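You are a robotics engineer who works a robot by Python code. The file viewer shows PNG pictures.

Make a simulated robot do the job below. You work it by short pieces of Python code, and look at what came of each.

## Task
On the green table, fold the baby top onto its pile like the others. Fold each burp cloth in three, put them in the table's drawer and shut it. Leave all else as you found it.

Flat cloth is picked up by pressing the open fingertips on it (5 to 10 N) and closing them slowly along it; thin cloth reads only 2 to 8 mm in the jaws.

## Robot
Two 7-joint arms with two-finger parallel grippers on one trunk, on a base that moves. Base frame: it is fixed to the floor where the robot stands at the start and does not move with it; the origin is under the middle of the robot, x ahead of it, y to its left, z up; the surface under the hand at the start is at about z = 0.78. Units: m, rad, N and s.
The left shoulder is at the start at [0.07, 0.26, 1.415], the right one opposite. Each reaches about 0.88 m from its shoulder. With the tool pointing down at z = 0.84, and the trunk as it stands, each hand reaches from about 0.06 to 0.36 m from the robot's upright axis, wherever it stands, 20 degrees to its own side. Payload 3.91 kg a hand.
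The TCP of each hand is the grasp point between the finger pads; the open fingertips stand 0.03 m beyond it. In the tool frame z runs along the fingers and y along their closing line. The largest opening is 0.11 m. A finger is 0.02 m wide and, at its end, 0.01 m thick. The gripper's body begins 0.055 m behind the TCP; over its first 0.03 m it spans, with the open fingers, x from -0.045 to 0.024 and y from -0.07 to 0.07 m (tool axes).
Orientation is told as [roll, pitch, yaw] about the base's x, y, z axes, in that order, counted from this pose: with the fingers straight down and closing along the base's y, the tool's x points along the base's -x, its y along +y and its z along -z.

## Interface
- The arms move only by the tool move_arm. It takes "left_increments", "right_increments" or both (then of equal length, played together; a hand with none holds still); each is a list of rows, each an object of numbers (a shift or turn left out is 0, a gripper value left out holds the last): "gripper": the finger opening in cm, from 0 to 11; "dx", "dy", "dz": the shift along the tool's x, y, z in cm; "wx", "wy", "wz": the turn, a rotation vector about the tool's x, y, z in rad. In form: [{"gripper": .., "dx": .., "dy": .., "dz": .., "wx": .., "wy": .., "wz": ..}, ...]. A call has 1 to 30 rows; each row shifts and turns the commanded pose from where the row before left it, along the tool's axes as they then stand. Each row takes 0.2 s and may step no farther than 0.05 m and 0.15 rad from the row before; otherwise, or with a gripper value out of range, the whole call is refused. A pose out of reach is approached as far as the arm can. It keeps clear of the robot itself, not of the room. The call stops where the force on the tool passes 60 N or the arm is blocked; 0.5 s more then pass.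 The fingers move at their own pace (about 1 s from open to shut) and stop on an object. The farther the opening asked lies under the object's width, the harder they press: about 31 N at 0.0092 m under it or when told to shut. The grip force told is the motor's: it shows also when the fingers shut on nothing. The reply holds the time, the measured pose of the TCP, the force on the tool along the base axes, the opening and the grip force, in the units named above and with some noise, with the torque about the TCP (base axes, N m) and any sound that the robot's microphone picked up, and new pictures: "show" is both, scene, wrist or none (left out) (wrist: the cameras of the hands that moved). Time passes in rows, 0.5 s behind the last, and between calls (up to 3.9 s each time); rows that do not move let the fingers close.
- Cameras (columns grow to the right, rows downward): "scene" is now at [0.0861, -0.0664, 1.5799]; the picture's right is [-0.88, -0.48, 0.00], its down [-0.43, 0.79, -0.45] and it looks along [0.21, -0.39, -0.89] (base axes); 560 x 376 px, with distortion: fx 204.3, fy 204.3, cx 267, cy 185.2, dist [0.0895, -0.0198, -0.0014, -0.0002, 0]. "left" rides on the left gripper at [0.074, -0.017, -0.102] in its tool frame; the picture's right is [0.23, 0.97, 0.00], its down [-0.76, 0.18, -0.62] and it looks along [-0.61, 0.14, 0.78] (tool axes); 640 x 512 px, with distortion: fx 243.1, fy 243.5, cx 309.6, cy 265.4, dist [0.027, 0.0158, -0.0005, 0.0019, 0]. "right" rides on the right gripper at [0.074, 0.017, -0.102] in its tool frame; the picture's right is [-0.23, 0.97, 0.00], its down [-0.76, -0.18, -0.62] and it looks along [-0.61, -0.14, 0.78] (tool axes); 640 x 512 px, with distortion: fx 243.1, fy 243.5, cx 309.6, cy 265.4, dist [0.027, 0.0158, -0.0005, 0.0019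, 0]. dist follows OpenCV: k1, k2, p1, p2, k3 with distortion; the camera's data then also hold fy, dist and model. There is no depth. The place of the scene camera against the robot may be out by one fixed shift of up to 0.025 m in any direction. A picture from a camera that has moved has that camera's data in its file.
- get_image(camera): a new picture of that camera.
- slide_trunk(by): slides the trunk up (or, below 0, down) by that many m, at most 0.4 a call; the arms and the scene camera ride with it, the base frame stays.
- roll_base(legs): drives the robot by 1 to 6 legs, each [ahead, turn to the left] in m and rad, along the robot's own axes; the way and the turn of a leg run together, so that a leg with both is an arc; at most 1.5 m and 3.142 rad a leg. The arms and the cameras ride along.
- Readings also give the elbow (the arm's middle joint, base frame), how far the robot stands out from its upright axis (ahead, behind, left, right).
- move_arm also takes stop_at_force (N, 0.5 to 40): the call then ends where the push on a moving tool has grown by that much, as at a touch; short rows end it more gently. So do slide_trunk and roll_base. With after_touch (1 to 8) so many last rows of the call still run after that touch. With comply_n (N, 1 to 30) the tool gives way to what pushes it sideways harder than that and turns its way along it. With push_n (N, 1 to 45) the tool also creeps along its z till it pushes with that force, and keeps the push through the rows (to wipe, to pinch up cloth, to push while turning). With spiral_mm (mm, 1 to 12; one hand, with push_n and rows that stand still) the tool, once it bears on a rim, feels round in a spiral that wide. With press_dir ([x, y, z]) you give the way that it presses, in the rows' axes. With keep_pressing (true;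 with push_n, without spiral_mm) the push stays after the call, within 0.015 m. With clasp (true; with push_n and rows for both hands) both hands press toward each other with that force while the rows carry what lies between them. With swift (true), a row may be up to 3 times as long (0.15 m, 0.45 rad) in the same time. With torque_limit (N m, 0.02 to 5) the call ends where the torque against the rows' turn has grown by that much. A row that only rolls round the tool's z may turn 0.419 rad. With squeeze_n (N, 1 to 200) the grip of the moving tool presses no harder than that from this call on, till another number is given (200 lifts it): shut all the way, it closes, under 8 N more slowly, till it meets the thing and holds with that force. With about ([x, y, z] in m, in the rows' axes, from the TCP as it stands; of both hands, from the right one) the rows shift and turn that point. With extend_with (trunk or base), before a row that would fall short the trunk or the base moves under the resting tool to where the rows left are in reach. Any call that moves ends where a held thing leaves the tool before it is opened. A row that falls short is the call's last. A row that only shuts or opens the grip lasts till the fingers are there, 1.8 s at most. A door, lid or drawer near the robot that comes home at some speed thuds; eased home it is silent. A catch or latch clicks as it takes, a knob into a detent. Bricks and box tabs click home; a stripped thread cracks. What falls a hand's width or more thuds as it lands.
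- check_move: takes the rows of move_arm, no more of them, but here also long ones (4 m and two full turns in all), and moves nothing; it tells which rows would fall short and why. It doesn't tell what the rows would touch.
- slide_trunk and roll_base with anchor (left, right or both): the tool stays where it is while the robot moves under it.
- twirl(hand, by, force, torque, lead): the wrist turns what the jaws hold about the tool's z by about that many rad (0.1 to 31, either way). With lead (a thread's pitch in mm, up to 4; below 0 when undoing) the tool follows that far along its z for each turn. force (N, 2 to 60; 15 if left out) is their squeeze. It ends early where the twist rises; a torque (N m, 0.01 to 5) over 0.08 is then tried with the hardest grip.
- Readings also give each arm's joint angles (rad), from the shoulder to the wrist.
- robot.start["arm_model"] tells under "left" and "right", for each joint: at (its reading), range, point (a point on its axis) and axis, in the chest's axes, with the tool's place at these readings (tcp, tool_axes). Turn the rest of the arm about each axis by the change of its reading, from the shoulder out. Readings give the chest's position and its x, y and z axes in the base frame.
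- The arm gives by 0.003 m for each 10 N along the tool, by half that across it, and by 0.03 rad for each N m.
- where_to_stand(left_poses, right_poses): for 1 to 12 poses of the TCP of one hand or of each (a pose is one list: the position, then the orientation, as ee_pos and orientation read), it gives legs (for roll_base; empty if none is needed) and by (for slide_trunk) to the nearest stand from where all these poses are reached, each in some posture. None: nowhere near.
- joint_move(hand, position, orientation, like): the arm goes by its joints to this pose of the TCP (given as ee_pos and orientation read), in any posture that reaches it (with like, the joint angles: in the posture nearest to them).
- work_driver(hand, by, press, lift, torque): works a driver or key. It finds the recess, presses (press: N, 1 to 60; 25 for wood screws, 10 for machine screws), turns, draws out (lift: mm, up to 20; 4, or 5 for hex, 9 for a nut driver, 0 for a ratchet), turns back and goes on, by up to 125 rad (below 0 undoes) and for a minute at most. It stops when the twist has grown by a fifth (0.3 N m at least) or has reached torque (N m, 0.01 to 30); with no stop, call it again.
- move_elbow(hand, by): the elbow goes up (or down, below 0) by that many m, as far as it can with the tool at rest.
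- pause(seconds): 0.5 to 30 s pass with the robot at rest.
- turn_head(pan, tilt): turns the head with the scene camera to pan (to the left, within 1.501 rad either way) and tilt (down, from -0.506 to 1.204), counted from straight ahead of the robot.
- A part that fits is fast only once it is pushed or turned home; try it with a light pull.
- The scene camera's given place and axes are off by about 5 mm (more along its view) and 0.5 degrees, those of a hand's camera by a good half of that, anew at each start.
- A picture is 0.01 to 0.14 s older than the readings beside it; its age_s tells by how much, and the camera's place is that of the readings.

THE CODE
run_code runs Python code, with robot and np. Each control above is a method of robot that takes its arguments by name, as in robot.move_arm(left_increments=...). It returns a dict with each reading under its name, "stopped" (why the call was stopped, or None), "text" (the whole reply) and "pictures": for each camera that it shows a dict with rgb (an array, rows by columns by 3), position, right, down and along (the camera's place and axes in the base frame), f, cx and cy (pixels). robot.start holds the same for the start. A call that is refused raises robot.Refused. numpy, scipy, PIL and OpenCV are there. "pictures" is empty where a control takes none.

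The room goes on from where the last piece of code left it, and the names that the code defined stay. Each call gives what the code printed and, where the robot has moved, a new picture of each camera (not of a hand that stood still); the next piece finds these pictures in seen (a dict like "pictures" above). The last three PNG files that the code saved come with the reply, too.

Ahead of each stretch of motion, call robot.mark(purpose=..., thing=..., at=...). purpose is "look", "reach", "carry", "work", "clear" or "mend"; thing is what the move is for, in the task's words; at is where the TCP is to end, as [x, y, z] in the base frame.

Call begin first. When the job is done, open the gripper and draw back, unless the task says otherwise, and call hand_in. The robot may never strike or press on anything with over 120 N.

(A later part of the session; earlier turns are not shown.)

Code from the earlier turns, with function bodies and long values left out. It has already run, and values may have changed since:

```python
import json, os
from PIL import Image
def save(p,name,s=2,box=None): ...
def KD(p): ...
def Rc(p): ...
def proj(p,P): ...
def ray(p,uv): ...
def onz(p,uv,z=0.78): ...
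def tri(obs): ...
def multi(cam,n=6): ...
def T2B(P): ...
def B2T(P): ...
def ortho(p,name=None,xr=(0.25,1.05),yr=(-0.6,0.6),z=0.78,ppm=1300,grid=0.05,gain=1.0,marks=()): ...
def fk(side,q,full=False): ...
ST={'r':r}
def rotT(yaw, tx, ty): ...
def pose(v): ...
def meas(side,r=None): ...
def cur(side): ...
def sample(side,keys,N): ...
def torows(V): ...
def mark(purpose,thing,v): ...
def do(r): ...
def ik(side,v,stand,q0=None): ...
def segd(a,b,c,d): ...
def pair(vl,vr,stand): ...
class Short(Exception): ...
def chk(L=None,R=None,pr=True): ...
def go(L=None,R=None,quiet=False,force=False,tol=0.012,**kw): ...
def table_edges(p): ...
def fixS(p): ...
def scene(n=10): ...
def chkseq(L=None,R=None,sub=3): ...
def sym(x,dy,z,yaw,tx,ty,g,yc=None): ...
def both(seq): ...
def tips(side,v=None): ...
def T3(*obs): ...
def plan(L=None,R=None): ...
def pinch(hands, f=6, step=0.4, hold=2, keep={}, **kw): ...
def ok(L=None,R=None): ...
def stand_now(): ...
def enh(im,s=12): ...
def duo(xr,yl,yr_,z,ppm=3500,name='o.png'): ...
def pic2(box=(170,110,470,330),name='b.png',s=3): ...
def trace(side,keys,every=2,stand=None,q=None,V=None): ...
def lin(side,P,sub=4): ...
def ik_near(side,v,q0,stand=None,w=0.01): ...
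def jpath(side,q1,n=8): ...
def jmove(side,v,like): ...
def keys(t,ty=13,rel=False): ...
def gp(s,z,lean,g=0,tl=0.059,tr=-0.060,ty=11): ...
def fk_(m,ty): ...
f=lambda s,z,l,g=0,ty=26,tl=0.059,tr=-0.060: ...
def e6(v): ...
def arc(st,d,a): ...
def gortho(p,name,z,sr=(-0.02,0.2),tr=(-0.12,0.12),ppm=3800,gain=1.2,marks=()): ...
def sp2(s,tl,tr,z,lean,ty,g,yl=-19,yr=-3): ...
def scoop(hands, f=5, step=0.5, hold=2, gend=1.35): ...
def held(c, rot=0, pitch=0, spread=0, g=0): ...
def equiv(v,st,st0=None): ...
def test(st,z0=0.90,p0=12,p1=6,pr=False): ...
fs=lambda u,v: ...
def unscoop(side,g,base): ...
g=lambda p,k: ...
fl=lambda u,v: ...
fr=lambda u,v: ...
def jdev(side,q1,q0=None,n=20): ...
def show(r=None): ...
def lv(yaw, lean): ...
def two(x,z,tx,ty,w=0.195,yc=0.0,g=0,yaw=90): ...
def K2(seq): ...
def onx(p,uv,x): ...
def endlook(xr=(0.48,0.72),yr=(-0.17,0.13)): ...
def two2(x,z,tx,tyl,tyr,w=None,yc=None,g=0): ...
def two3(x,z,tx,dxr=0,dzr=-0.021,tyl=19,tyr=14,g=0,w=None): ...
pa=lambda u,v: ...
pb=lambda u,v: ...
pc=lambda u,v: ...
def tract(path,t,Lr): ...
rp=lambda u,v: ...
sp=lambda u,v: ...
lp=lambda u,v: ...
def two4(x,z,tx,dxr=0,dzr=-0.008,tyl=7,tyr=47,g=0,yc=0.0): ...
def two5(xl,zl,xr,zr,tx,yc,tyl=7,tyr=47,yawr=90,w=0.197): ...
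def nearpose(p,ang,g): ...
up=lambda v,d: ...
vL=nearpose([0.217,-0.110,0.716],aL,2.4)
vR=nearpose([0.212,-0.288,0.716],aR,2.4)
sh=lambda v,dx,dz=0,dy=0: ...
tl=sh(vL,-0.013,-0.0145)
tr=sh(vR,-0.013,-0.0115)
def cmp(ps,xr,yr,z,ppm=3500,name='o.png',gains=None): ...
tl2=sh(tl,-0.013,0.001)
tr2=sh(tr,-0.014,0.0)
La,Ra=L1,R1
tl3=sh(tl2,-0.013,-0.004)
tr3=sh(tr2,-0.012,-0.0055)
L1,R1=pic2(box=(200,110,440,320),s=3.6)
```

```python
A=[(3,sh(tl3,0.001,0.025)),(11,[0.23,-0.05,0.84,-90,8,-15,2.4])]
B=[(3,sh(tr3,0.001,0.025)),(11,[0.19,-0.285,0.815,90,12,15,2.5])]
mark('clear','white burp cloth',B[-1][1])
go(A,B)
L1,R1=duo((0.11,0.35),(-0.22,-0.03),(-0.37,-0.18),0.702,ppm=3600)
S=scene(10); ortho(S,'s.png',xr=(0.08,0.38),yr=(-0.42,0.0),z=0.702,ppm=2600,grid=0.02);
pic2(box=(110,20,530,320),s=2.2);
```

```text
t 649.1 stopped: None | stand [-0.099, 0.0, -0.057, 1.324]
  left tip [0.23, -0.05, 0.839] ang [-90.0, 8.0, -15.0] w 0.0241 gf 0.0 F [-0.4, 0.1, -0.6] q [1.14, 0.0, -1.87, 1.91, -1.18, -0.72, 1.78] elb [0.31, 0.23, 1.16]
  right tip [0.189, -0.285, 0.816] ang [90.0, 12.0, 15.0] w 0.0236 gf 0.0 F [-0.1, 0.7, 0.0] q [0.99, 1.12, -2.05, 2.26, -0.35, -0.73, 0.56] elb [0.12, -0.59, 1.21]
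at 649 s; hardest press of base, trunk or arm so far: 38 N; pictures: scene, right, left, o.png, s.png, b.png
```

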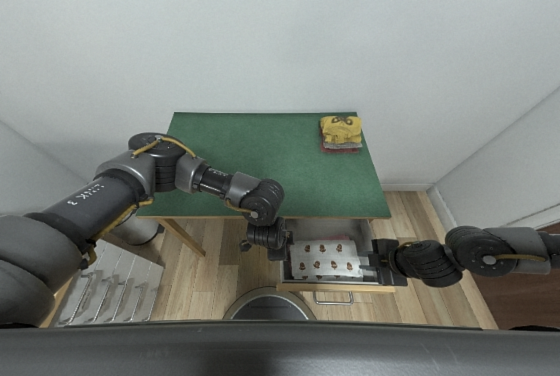

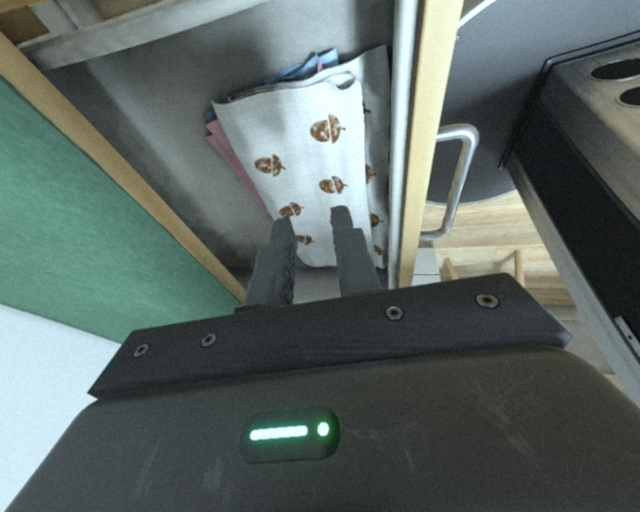

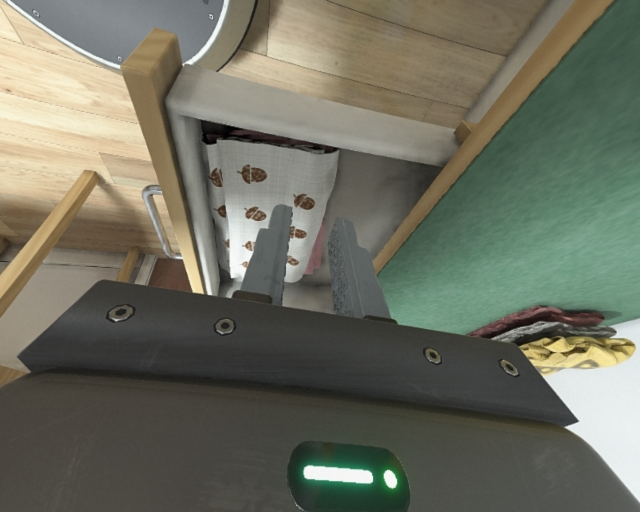

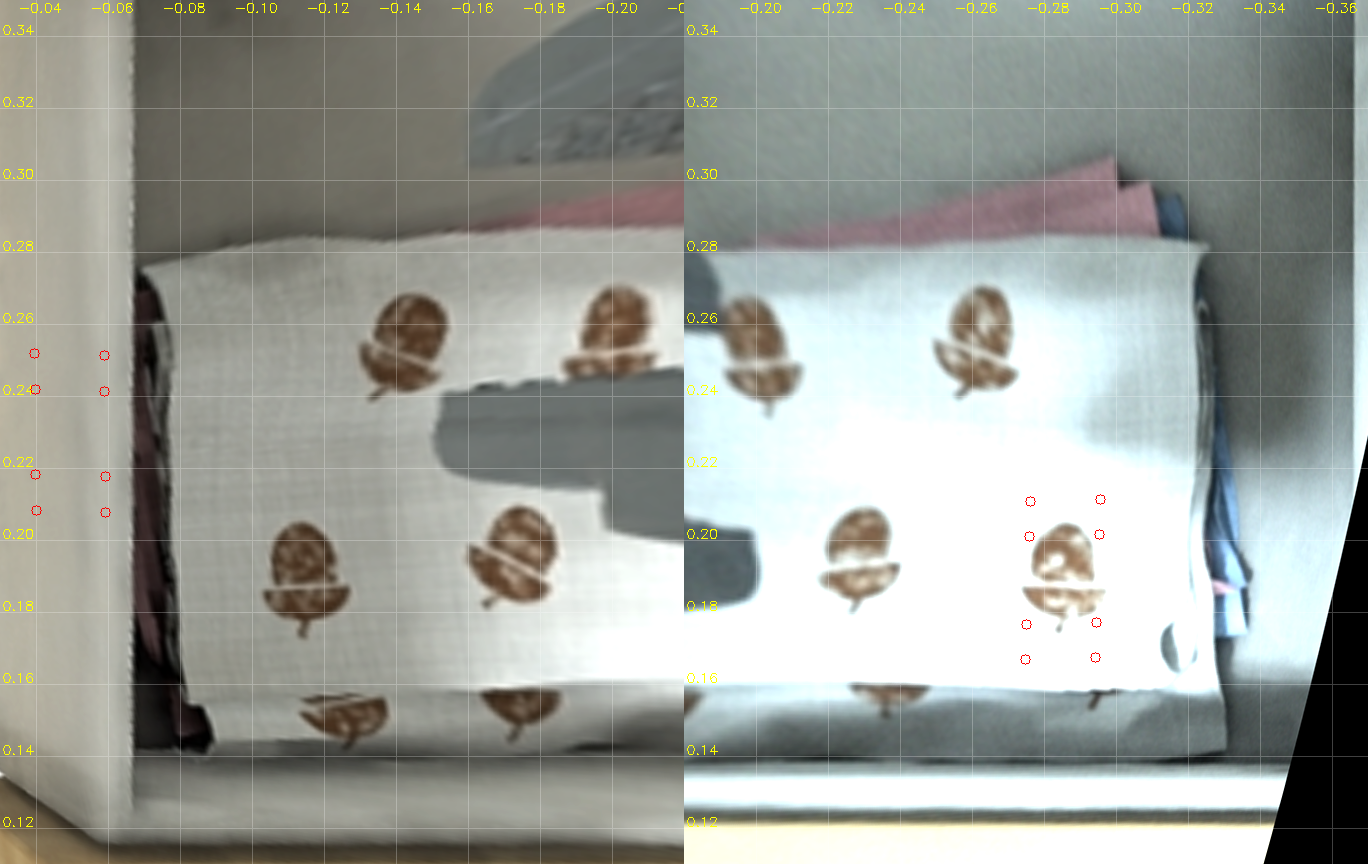

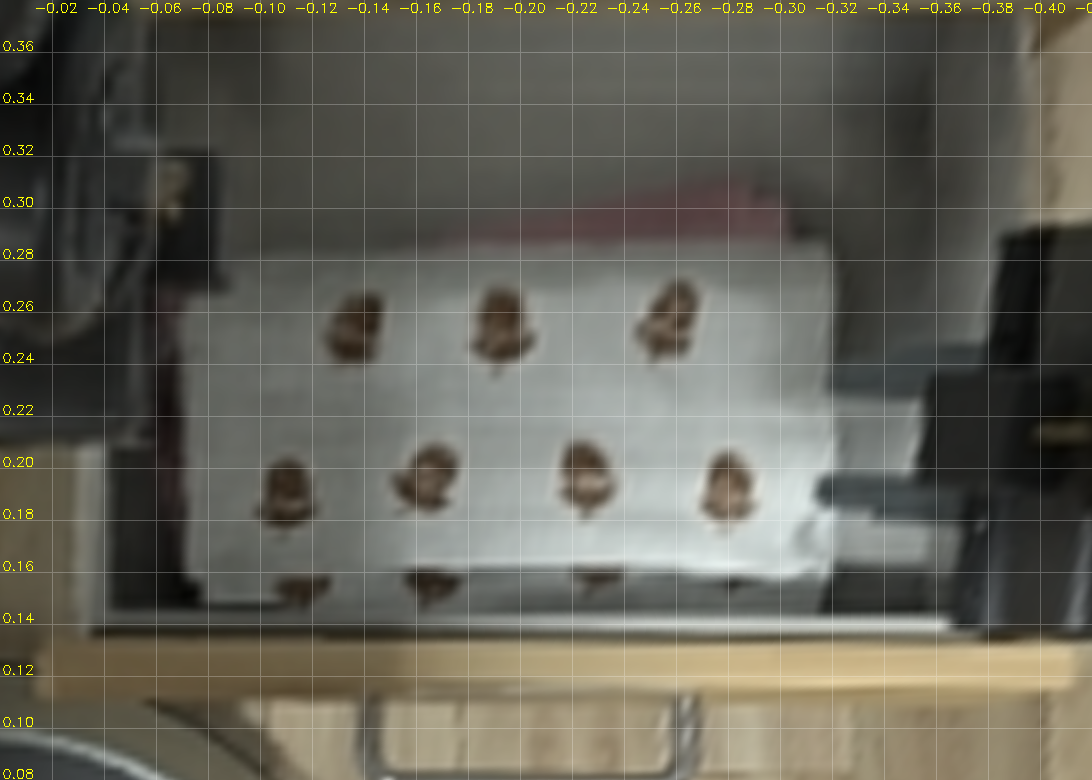

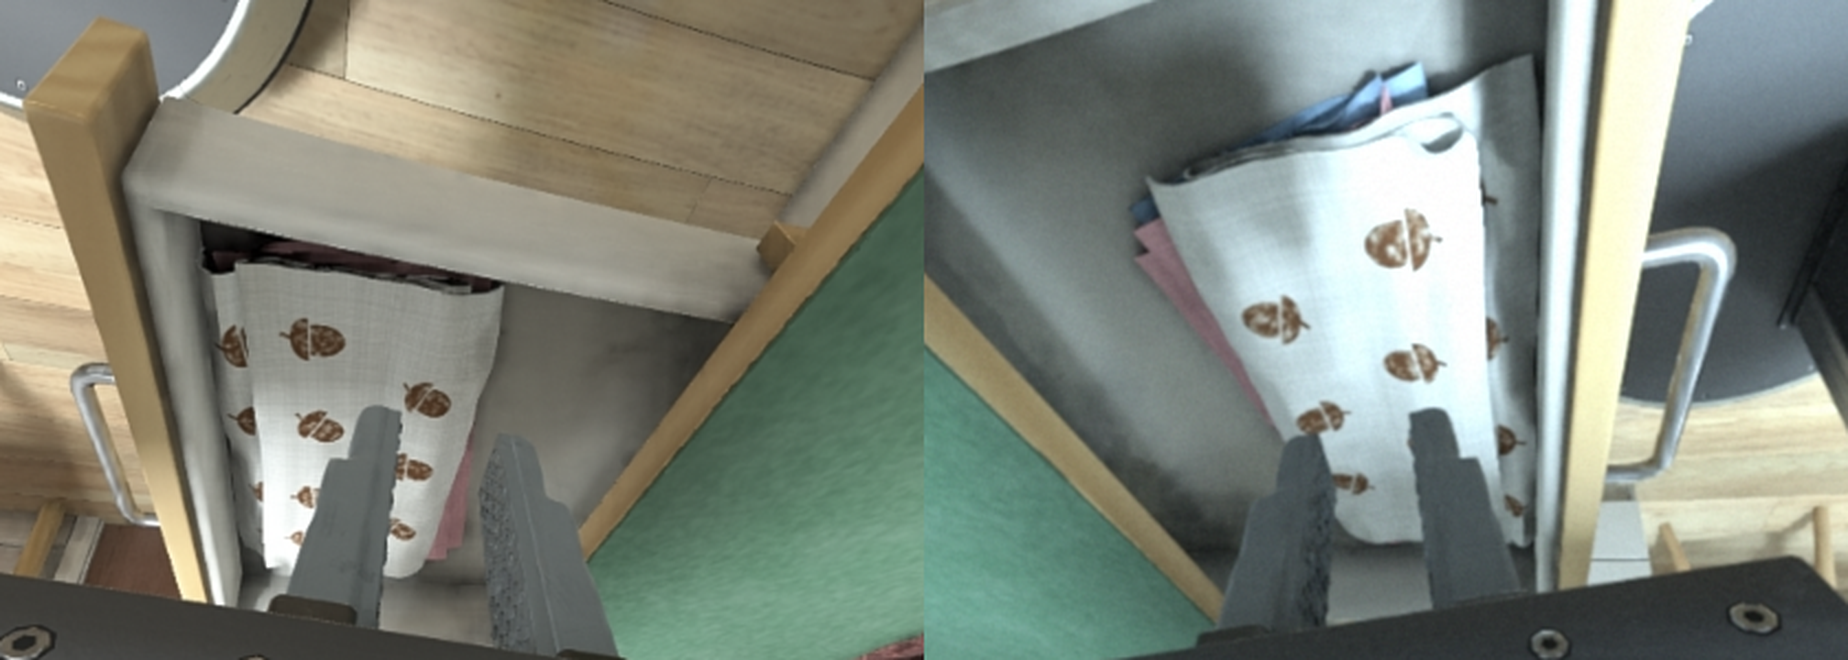

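```python
aL=[-90,7,-13]; aR=[90,7,13]
vL=nearpose([0.203,-0.112,0.7035],aL,2.4); vR=nearpose([0.212,-0.278,0.7045],aR,2.4)
mark('mend','white burp cloth',vR)
go([(6,[0.218,-0.108,0.77,-90,7,-13,2.4]),(11,up(vL,0.008)),(14,vL)],[(6,[0.218,-0.28,0.77,90,8,13,2.4]),(11,up(vR,0.008)),(14,vR)])
L1,R1=pic2(box=(200,110,440,320),s=3.6)
```

```text
t 652.2 stopped: None | stand [-0.099, 0.0, -0.057, 1.323]
  left tip [0.215, -0.112, 0.705] ang [-90.0, 7.0, -13.0] w 0.0241 gf 0.0 F [-0.1, -0.0, -0.7] q [0.9, -0.17, -2.03, 1.36, -0.81, -0.67, 1.37] elb [0.25, 0.17, 1.08]
  right tip [0.225, -0.278, 0.706] ang [90.0, 7.0, 13.0] w 0.0236 gf 0.0 F [0.0, 0.7, 0.2] q [0.9, 0.87, -2.05, 1.83, -0.34, -0.52, 0.6] elb [0.17, -0.53, 1.15]
at 652 s; hardest press of base, trunk or arm so far: 38 N; pictures: scene, right, left, b.png
```

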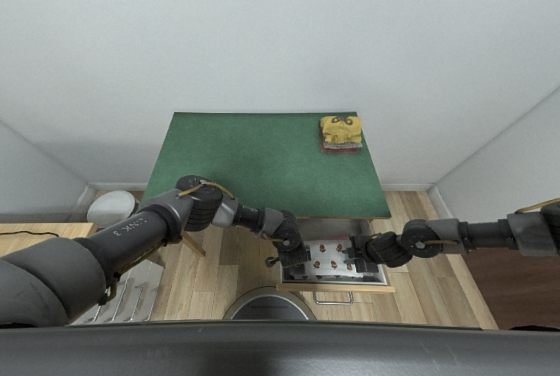

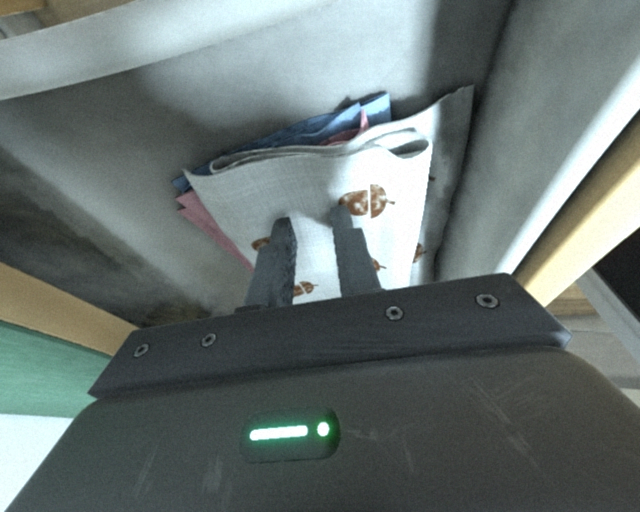

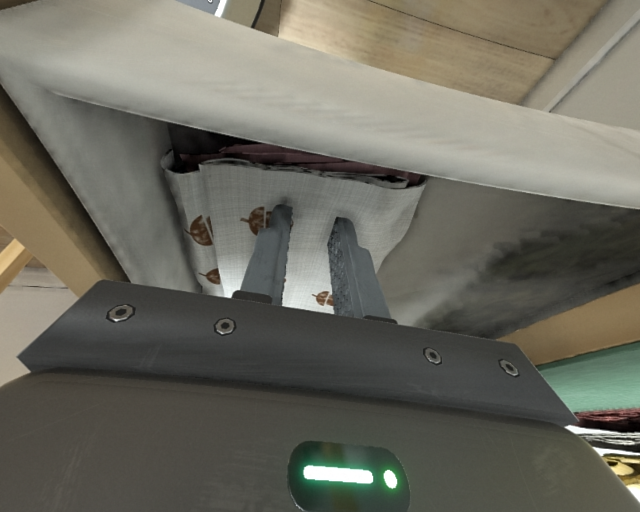

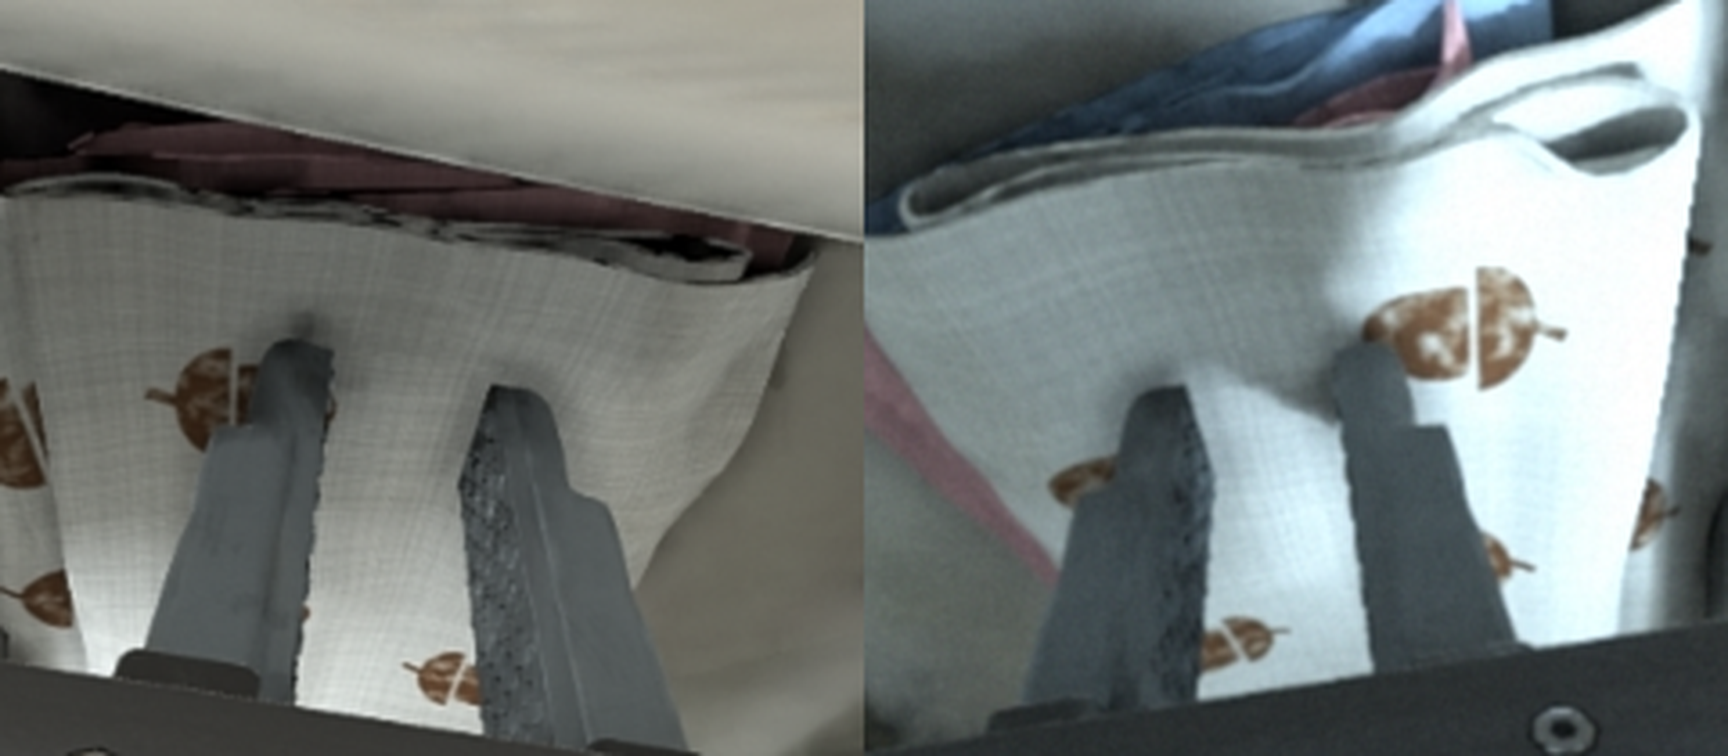

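```python
La,Ra=L1,R1
tl=sh(vL,-0.013,-0.0015); tr=sh(vR,-0.017,-0.0008)
mark('mend','white burp cloth',tr)
go([(1,sh(vL,0,-0.0015)),(8,tl)],[(1,sh(vR,0,-0.0005)),(8,tr)])
L1,R1=pic2(box=(200,110,440,320),s=3.6)
cmp([La,L1,Ra,R1],(0.12,0.32),[(-0.16,-0.05)]*2+[(-0.35,-0.24)]*2,0.704,gains=[1.4,1.4,0.9,0.9])
```

```text
t 654.3 stopped: None | stand [-0.099, 0.0, -0.057, 1.323]
  left tip [0.202, -0.111, 0.703] ang [-90.0, 7.0, -13.0] w 0.0241 gf 0.0 F [0.1, -0.2, -0.1] q [0.89, -0.18, -2.03, 1.37, -0.83, -0.69, 1.39] elb [0.25, 0.17, 1.08]
  right tip [0.207, -0.278, 0.705] ang [90.0, 7.0, 13.0] w 0.0235 gf 0.1 F [0.5, 0.5, 0.5] q [0.89, 0.88, -2.09, 1.87, -0.29, -0.58, 0.57] elb [0.17, -0.53, 1.15]
at 654 s; hardest press of base, trunk or arm so far: 38 N; pictures: scene, right, left, b.png, o.png
```

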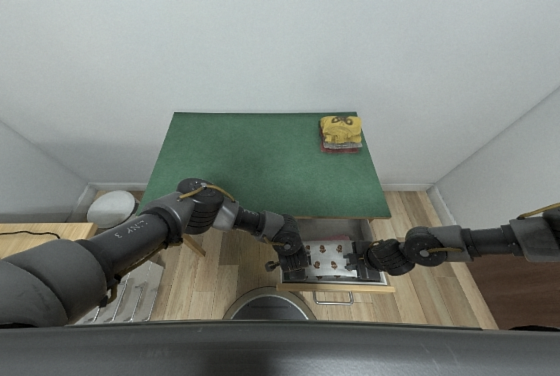

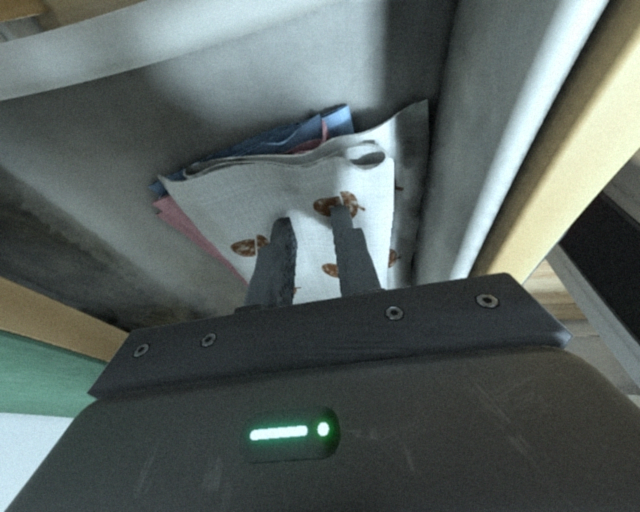

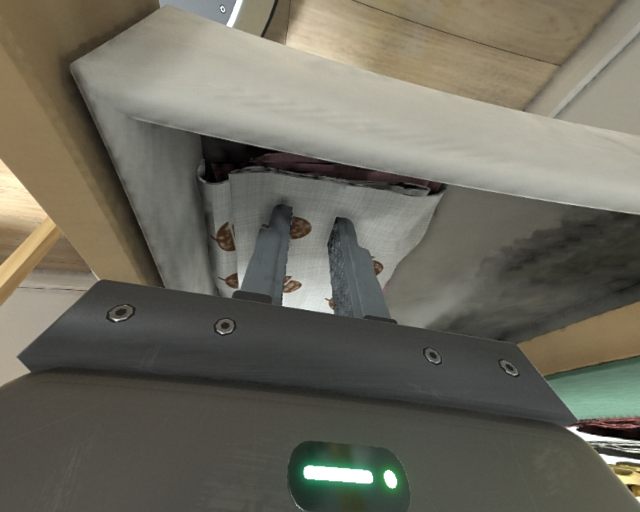

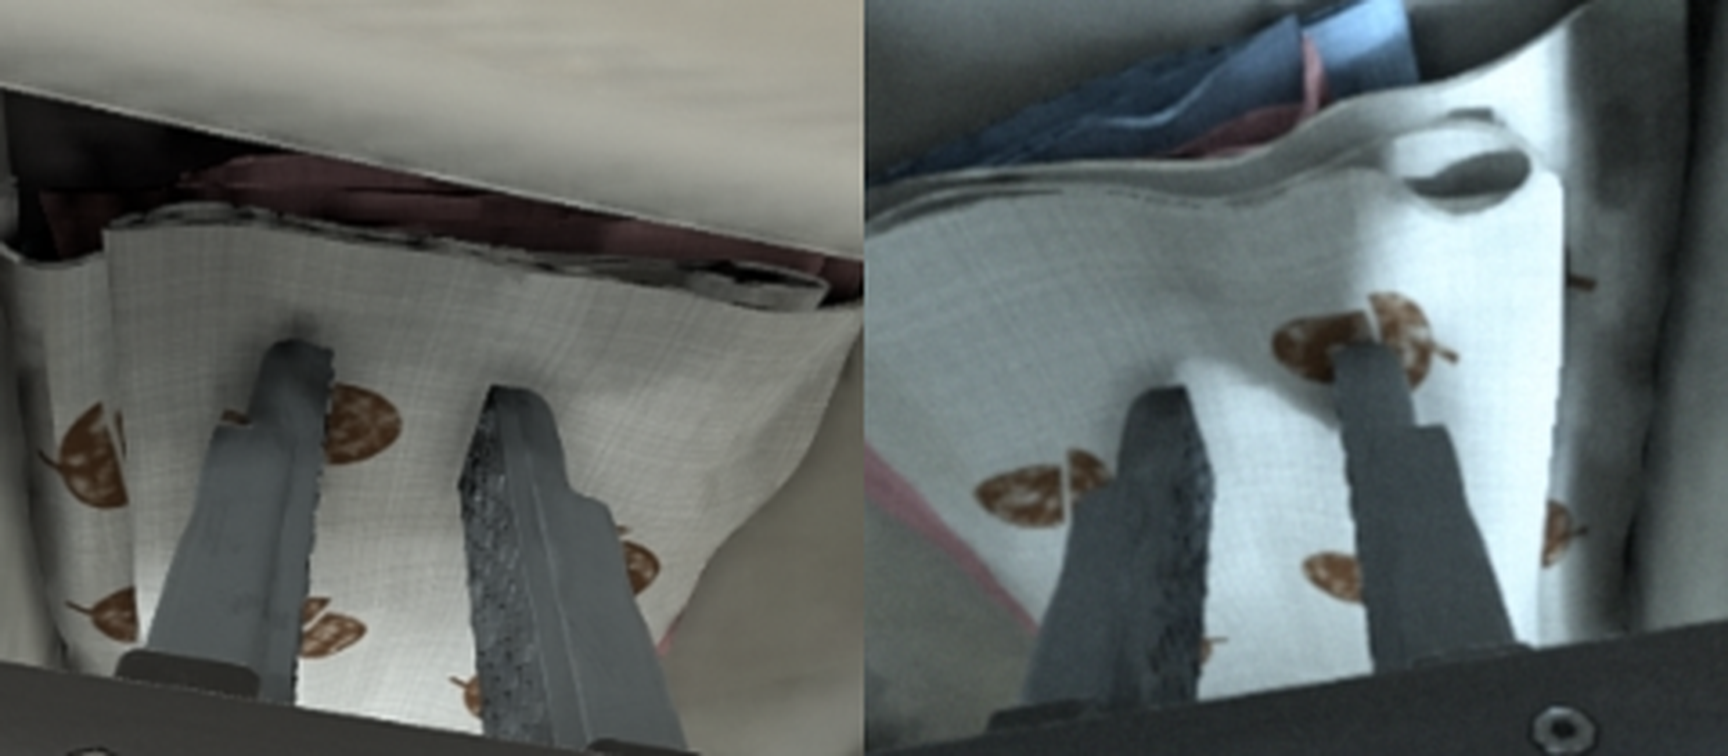

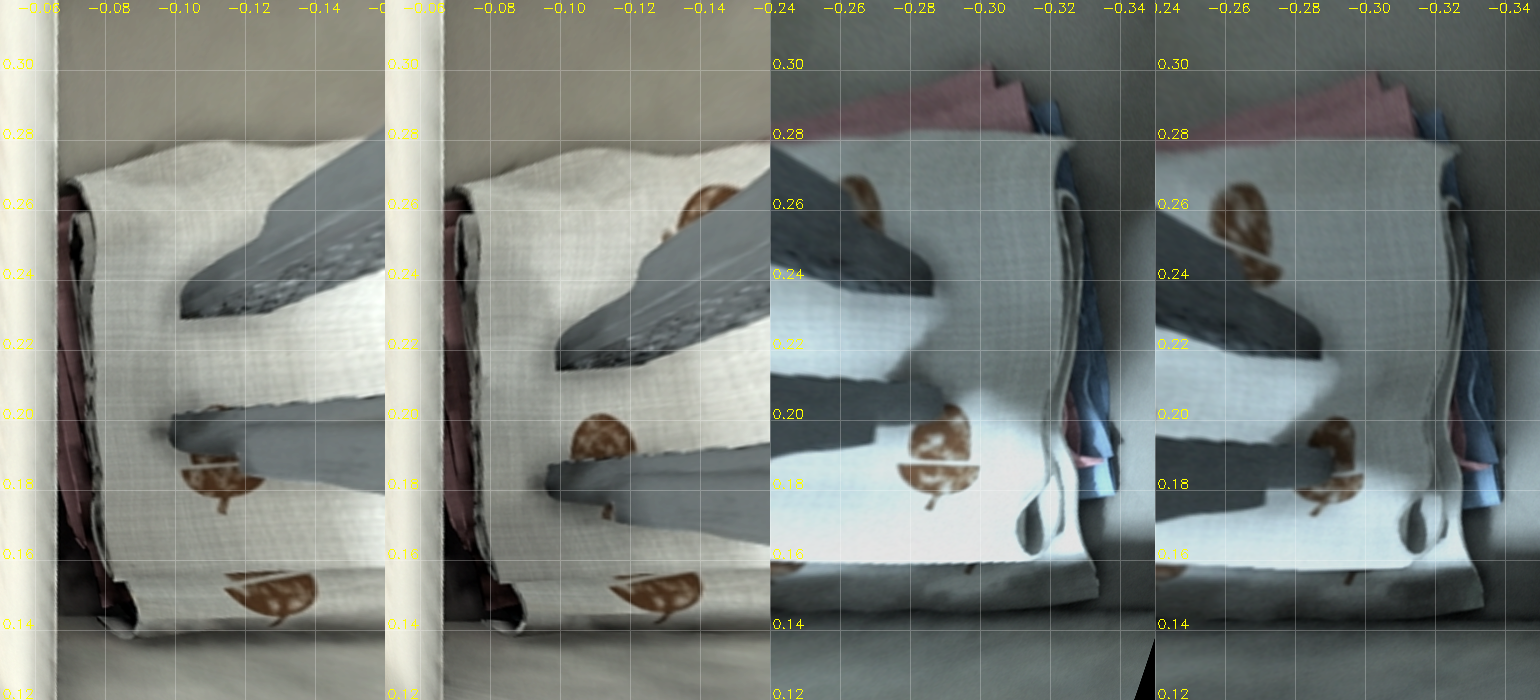

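```python
A=[(3,sh(tl,0.001,0.03)),(9,[0.225,-0.08,0.83,-90,8,-14,3.5]),(22,[0.27,0.16,0.93,-70,8,-10,5])]
B=[(3,sh(tr,0,0.03)),(8,[0.185,-0.262,0.792,90,14,14,2.5]),(15,[0.10,-0.215,0.795,90,27,15,2.5]),(22,[0.058,-0.216,0.75,90,35,15,2.5])]
trace('right',B,3); trace('left',A,4); print(ok(A,B))
```

```text
0 [0.21, -0.28, 0.71] [90.0, 7.0, 13.0] [0.89, 0.88, -2.09, 1.87, -0.3, -0.57, 0.58] elb [0.16, -0.53, 1.15] err 0.000
3 [0.21, -0.28, 0.74] [90.0, 7.0, 13.0] [0.95, 0.92, -2.08, 1.97, -0.37, -0.6, 0.63] elb [0.17, -0.54, 1.16] err 0.000
6 [0.2, -0.27, 0.78] [90.0, 10.0, 14.0] [0.97, 0.99, -2.08, 2.13, -0.35, -0.72, 0.62] elb [0.15, -0.56, 1.18] err 0.000
9 [0.18, -0.26, 0.79] [90.0, 16.0, 14.0] [0.84, 1.03, -2.06, 2.24, -0.11, -0.89, 0.39] elb [0.12, -0.57, 1.17] err 0.000
12 [0.14, -0.23, 0.79] [90.0, 22.0, 15.0] [0.44, 0.99, -1.96, 2.3, 0.6, -0.99, -0.33] elb [0.06, -0.56, 1.11] err 0.000
15 [0.1, -0.22, 0.8] [90.0, 27.0, 15.0] [0.1, 0.89, -1.85, 2.31, 1.12, -0.86, -0.91] elb [-0.01, -0.53, 1.06] err 0.000
18 [0.08, -0.22, 0.78] [90.0, 32.0, 15.0] [-0.01, 0.85, -1.86, 2.21, 1.22, -0.69, -0.97] elb [-0.04, -0.52, 1.05] err 0.000
21 [0.06, -0.22, 0.75] [90.0, 35.0, 15.0] [-0.06, 0.81, -1.87, 2.07, 1.24, -0.57, -0.91] elb [-0.06, -0.51, 1.04] err 0.000
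0 [0.2, -0.11, 0.7] [-90.0, 7.0, -13.0] [0.72, -0.09, -1.75, 1.36, -0.9, -0.85, 1.12] elb [0.21, 0.2, 1.04] err 0.000
4 [0.2, -0.11, 0.75] [-90.0, 7.0, -13.0] [0.54, -0.05, -1.36, 1.47, -1.16, -1.1, 1.0] elb [0.17, 0.21, 1.0] err 0.000
8 [0.22, -0.09, 0.82] [-90.0, 8.0, -14.0] [0.81, -0.05, -1.52, 1.71, -1.47, -0.91, 1.58] elb [0.25, 0.21, 1.07] err 0.000
12 [0.24, -0.03, 0.86] [-87.0, 8.0, -13.0] [1.05, 0.05, -1.65, 1.96, -1.47, -0.73, 1.88] elb [0.3, 0.25, 1.13] err 0.000
16 [0.26, 0.07, 0.9] [-79.0, 8.0, -12.0] [1.2, 0.29, -1.67, 2.22, -1.47, -0.61, 2.08] elb [0.32, 0.34, 1.19] err 0.000
20 [0.27, 0.15, 0.93] [-71.0, 8.0, -10.0] [1.26, 0.52, -1.63, 2.35, -1.45, -0.53, 2.1] elb [0.3, 0.42, 1.22] err 0.000
True
at 654 s; hardest press of base, trunk or arm so far: 38 N; pictures: scene
```

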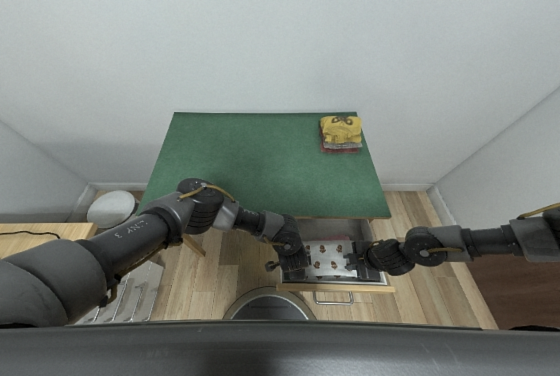

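```python
mark('reach','drawer',B[-1][1])
go(A,B)
S=scene(10); ortho(S,'s.png',xr=(0.03,0.38),yr=(-0.42,0.0),z=0.705,ppm=2400,grid=0.02,marks=tips('right'))
R1=multi('right',4); ortho(R1,'o.png',xr=(0.02,0.18),yr=(-0.32,-0.10),z=0.713,ppm=4000,grid=0.02,marks=tips('right',[0.086,-0.206,0.703,90,35,15,2.5]));
```

```text
t 659.1 stopped: None | stand [-0.099, 0.0, -0.057, 1.323]
  left tip [0.27, 0.161, 0.929] ang [-70.0, 8.0, -11.0] w 0.05 gf 0.0 F [-0.3, 0.0, -0.7] q [1.45, 0.54, -1.92, 2.36, -1.18, -0.54, 2.08] elb [0.31, 0.43, 1.27]
  right tip [0.058, -0.216, 0.75] ang [90.0, 35.0, 15.0] w 0.0236 gf 0.2 F [0.5, 0.4, 0.5] q [-0.07, 0.81, -1.87, 2.06, 1.24, -0.56, -0.9] elb [-0.06, -0.51, 1.04]
at 659 s; hardest press of base, trunk or arm so far: 38 N; pictures: scene, right, left, s.png, o.png
```

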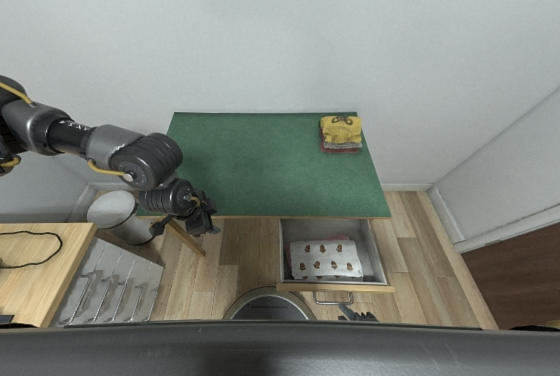

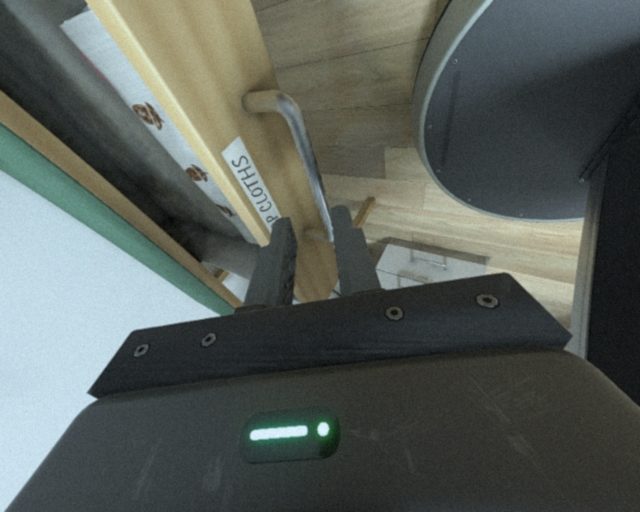

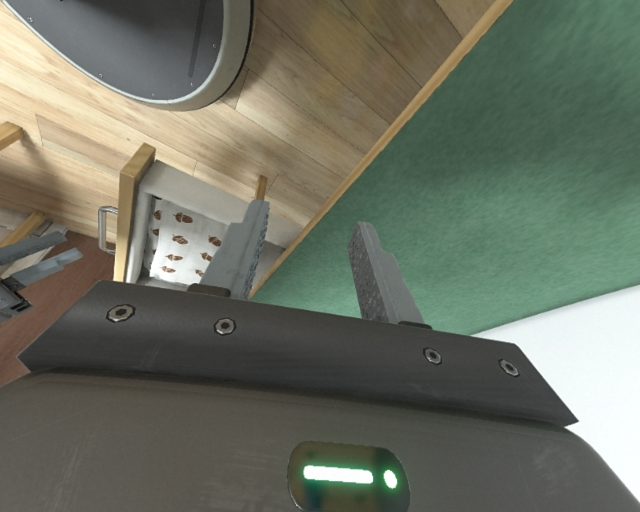

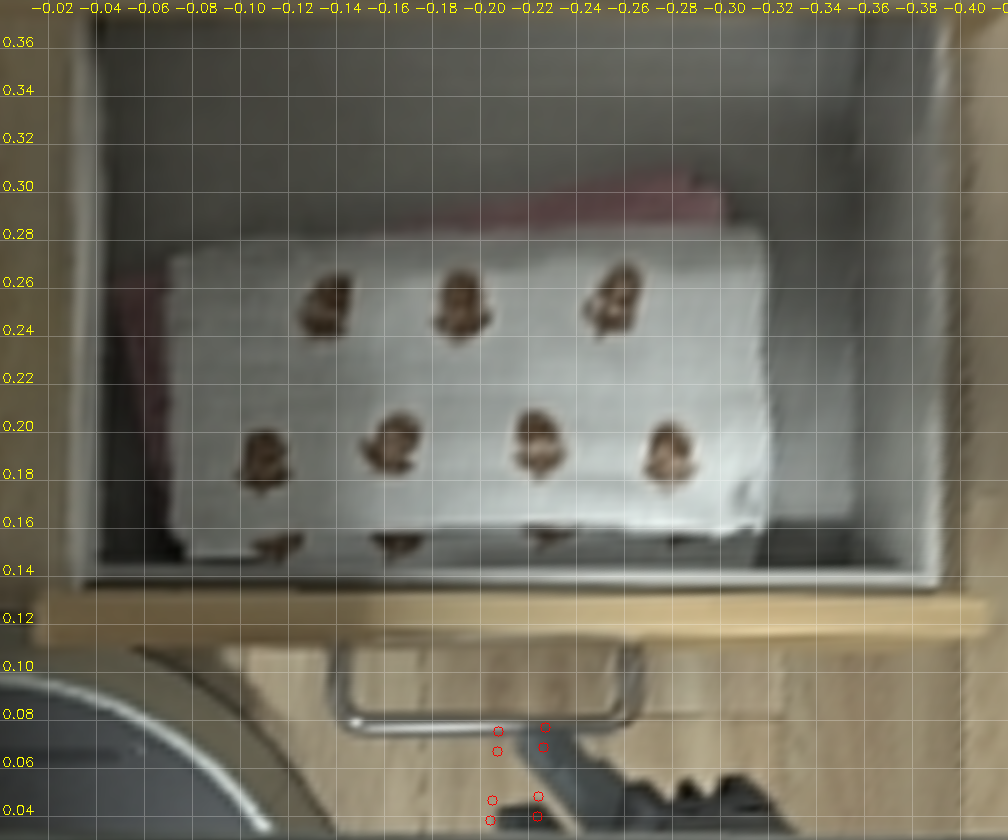

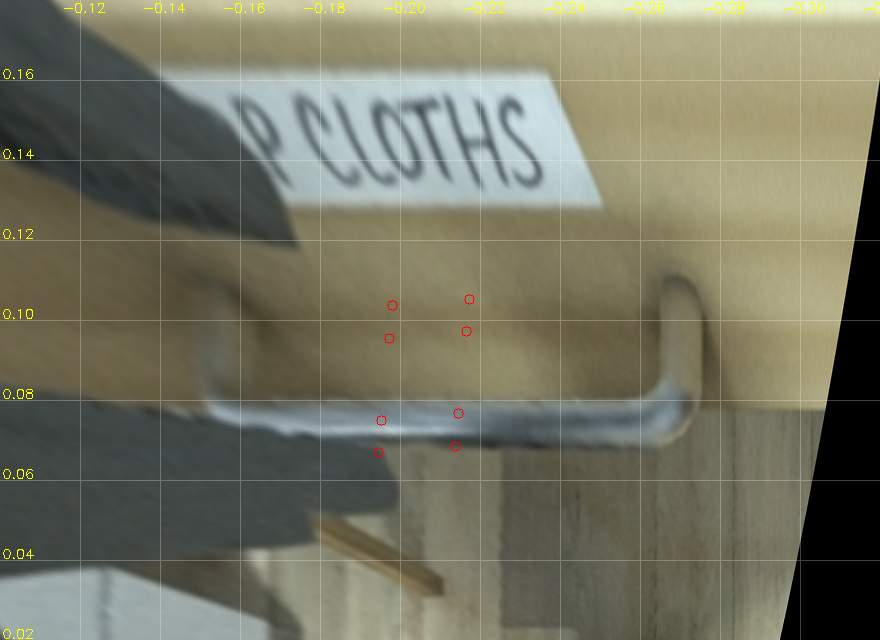

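```python
h=[0.083,-0.207,0.703,90,35,15,2.2]
K=[(5,h),(8,sh(h,0.012)),(25,sh(h,0.232))]
trace('right',K,4); print(ok(R=K))
mark('work','drawer',sh(h,0.256))
go(R=K)
```

```text
0 [0.06, -0.22, 0.75] [90.0, 35.0, 15.0] [-0.06, 0.81, -1.87, 2.06, 1.24, -0.57, -0.9] elb [-0.06, -0.51, 1.04] err 0.000
4 [0.08, -0.21, 0.71] [90.0, 35.0, 15.0] [-0.0, 0.75, -1.86, 1.89, 1.11, -0.59, -0.72] elb [-0.04, -0.5, 1.03] err 0.000
8 [0.1, -0.21, 0.7] [90.0, 35.0, 15.0] [0.04, 0.75, -1.85, 1.88, 1.06, -0.61, -0.68] elb [-0.03, -0.5, 1.03] err 0.000
12 [0.14, -0.21, 0.7] [90.0, 35.0, 15.0] [0.13, 0.77, -1.82, 1.88, 0.94, -0.66, -0.59] elb [0.0, -0.5, 1.03] err 0.000
16 [0.21, -0.21, 0.7] [90.0, 35.0, 15.0] [0.28, 0.78, -1.77, 1.85, 0.7, -0.72, -0.4] elb [0.04, -0.5, 1.04] err 0.000
20 [0.27, -0.21, 0.7] [90.0, 35.0, 15.0] [0.41, 0.77, -1.7, 1.78, 0.44, -0.73, -0.21] elb [0.08, -0.5, 1.05] err 0.000
24 [0.31, -0.21, 0.7] [90.0, 35.0, 15.0] [0.47, 0.75, -1.66, 1.72, 0.3, -0.71, -0.11] elb [0.1, -0.5, 1.06] err 0.000
True
t 664.4 stopped: None | stand [-0.099, 0.0, -0.057, 1.324]
  left tip [0.269, 0.161, 0.929] ang [-70.0, 8.0, -11.0] w 0.05 gf 0.0 F [-0.2, 0.1, -0.7] q [1.45, 0.54, -1.92, 2.37, -1.18, -0.54, 2.08] elb [0.31, 0.43, 1.27]
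  right tip [0.315, -0.208, 0.702] ang [90.0, 35.0, 15.0] w 0.0217 gf 2.3 F [-2.7, 0.4, -1.9] q [0.46, 0.75, -1.65, 1.72, 0.3, -0.7, -0.12] elb [0.1, -0.49, 1.06]
at 664 s; hardest press of base, trunk or arm so far: 38 N; pictures: scene, right
```

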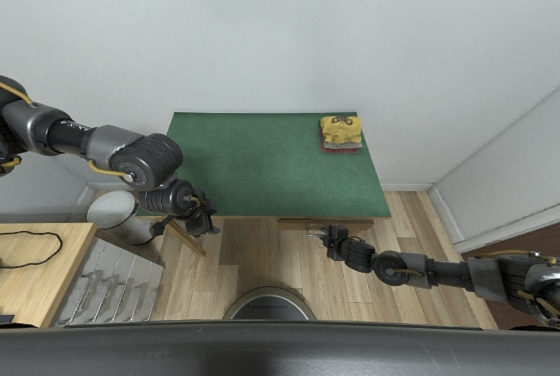

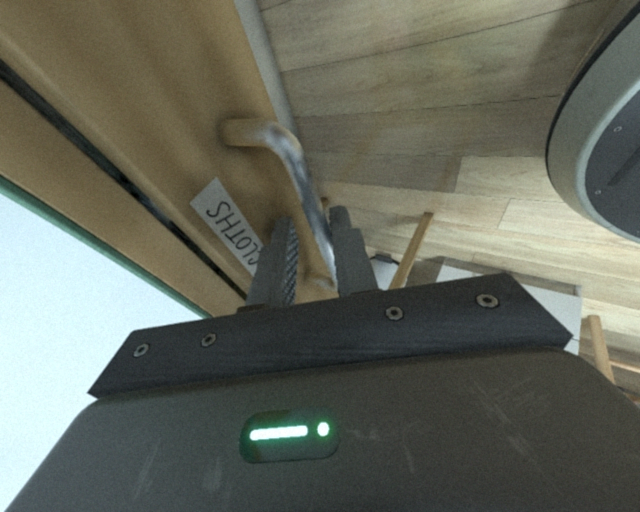

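```python
go(R=[(16,sh(h,0.272))],stop_at_force=7)
print(ST['r']['text'][-400:])
```

```text
t 667.5 stopped: stopped in row 13 (right hand): the force on the tool changed by as much as was asked; the commanded pose now lies on the row's line, as far along as the tool got | stand [-0.099, 0.0, -0.057, 1.323]
  left tip [0.269, 0.161, 0.929] ang [-70.0, 8.0, -10.0] w 0.05 gf 0.0 F [-0.2, 0.3, -0.6] q [1.45, 0.54, -1.92, 2.37, -1.18, -0.54, 2.08] elb [0.31, 0.43, 1.27]
  right tip [0.344, -0.207, 0.703] ang [90.0, 34.0, 15.0] w 0.0218 gf 2.1 F [-2.3, 0.6, -3.4] q [0.52, 0.74, -1.63, 1.66, 0.18, -0.68, -0.03] elb [0.12, -0.49, 1.06]
  >> heard: click
  >> stopped in row 13 (right hand): the force on the tool changed by as much as was asked; the commanded pose now lies on the row's line, as far along as the tool got
8, 0.0231, 1.3233]
chest axes: [[0.9729, -0.2313, -0.0002], [0.2313, 0.9729, 0.0002], [0.0001, -0.0002, 1.0]]
head pan, tilt: [0.0, 0.998]
heard: click
hardest press of base, trunk or arm so far: 38 N
stops so far: 1, the hardest at 68 N
stopped in row 13 (right hand): the force on the tool changed by as much as was asked; the commanded pose now lies on the row's line, as far along as the tool got
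at 668 s; hardest press of base, trunk or arm so far: 38 N; pictures: scene, right
```

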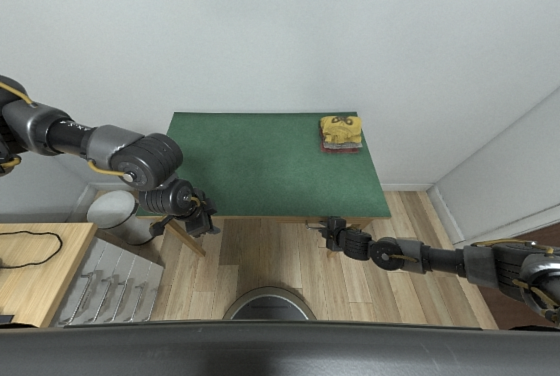

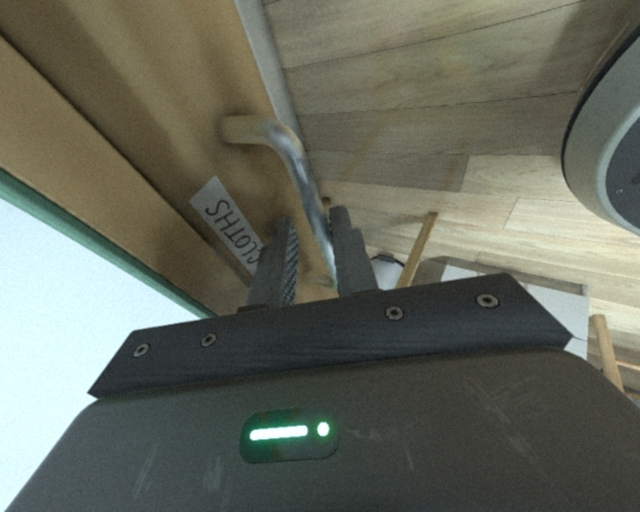

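```python
c=list(cur('right')); c[3:]=[90,35,15,2.2]
K=[(2,sh(c,-0.005,0.002)),(6,sh(c,-0.036,0.047,-0.009)),(17,[0.27,-0.24,0.92,80,15,12,5])]
trace('right',K,4)
mark('clear','drawer',K[-1][1])
go(R=K)
S=scene(12); save(S,'s.png',5,(250,95,430,250))
R1=multi('right',4)
```

```text
0 [0.34, -0.21, 0.7] [90.0, 34.0, 15.0] [0.52, 0.73, -1.63, 1.66, 0.17, -0.67, -0.03] elb [0.12, -0.49, 1.06] err 0.000
4 [0.32, -0.21, 0.72] [90.0, 35.0, 15.0] [0.5, 0.78, -1.64, 1.77, 0.24, -0.73, -0.08] elb [0.11, -0.5, 1.07] err 0.000
8 [0.3, -0.22, 0.78] [89.0, 33.0, 15.0] [0.53, 0.9, -1.63, 2.03, 0.18, -0.87, -0.04] elb [0.1, -0.54, 1.1] err 0.000
12 [0.28, -0.23, 0.86] [84.0, 24.0, 13.0] [0.92, 0.96, -1.68, 2.29, -0.69, -0.93, 0.9] elb [0.16, -0.55, 1.18] err 0.000
16 [0.27, -0.24, 0.92] [80.0, 15.0, 12.0] [1.25, 0.9, -1.76, 2.41, -1.12, -0.7, 1.5] elb [0.21, -0.54, 1.24] err 0.000
t 671.2 stopped: None | stand [-0.099, 0.0, -0.057, 1.323]
  left tip [0.27, 0.161, 0.929] ang [-70.0, 8.0, -11.0] w 0.05 gf 0.0 F [-0.3, 0.1, -0.4] q [1.45, 0.54, -1.92, 2.37, -1.18, -0.54, 2.08] elb [0.31, 0.43, 1.27]
  right tip [0.268, -0.241, 0.921] ang [80.0, 16.0, 12.0] w 0.0491 gf 0.0 F [0.2, 0.4, 0.0] q [1.21, 0.92, -1.7, 2.44, -1.17, -0.7, 1.53] elb [0.21, -0.54, 1.23]
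at 671 s; hardest press of base, trunk or arm so far: 38 N; pictures: scene, right, s.png
```

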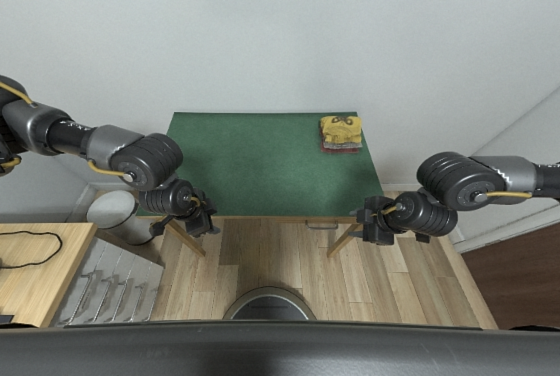

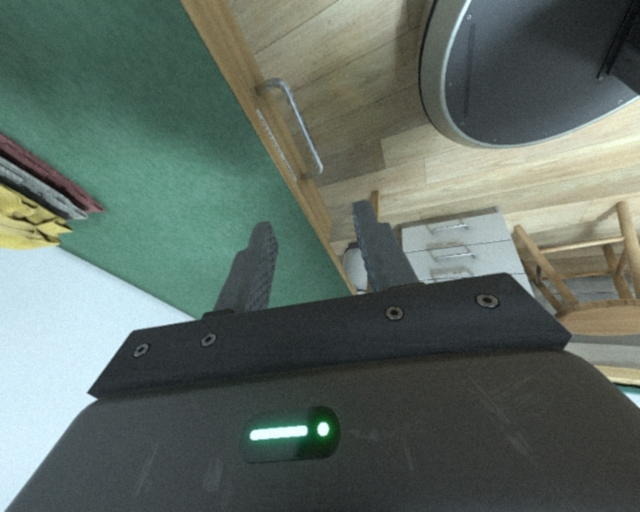

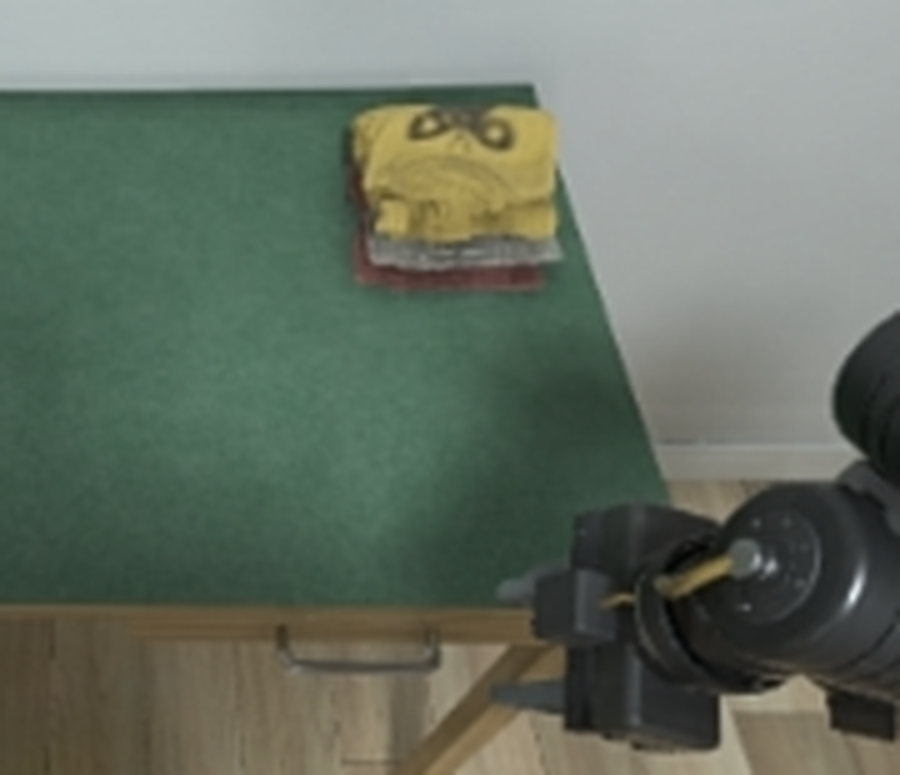

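```python
i1=ortho(R1,'_a.png',xr=(0.28,0.40),yr=(-0.32,-0.10),z=0.713,ppm=3000,grid=0.02)
i2=ortho(S,'_b.png',xr=(0.28,0.40),yr=(-0.32,-0.10),z=0.713,ppm=3000,grid=0.02)
os.remove('_a.png');os.remove('_b.png'); Image.fromarray(np.hstack([i1,i2])).save('o.png')
P0=robot.start['pictures']['scene']
j1=ortho(P0,'_a.png',xr=(0.55,1.0),yr=(-0.55,-0.1),z=0.82,ppm=1400,grid=0.05)
j2=ortho(S,'_b.png',xr=(0.55,1.0),yr=(-0.55,-0.1),z=0.84,ppm=1400,grid=0.05)
os.remove('_a.png');os.remove('_b.png'); Image.fromarray(np.hstack([j1,j2])).save('p.png')
Image.fromarray(P0['rgb']).resize((1120,752),Image.LANCZOS).save('z.png')
```

```text
at 671 s; hardest press of base, trunk or arm so far: 38 N; pictures: o.png, p.png, z.png
```

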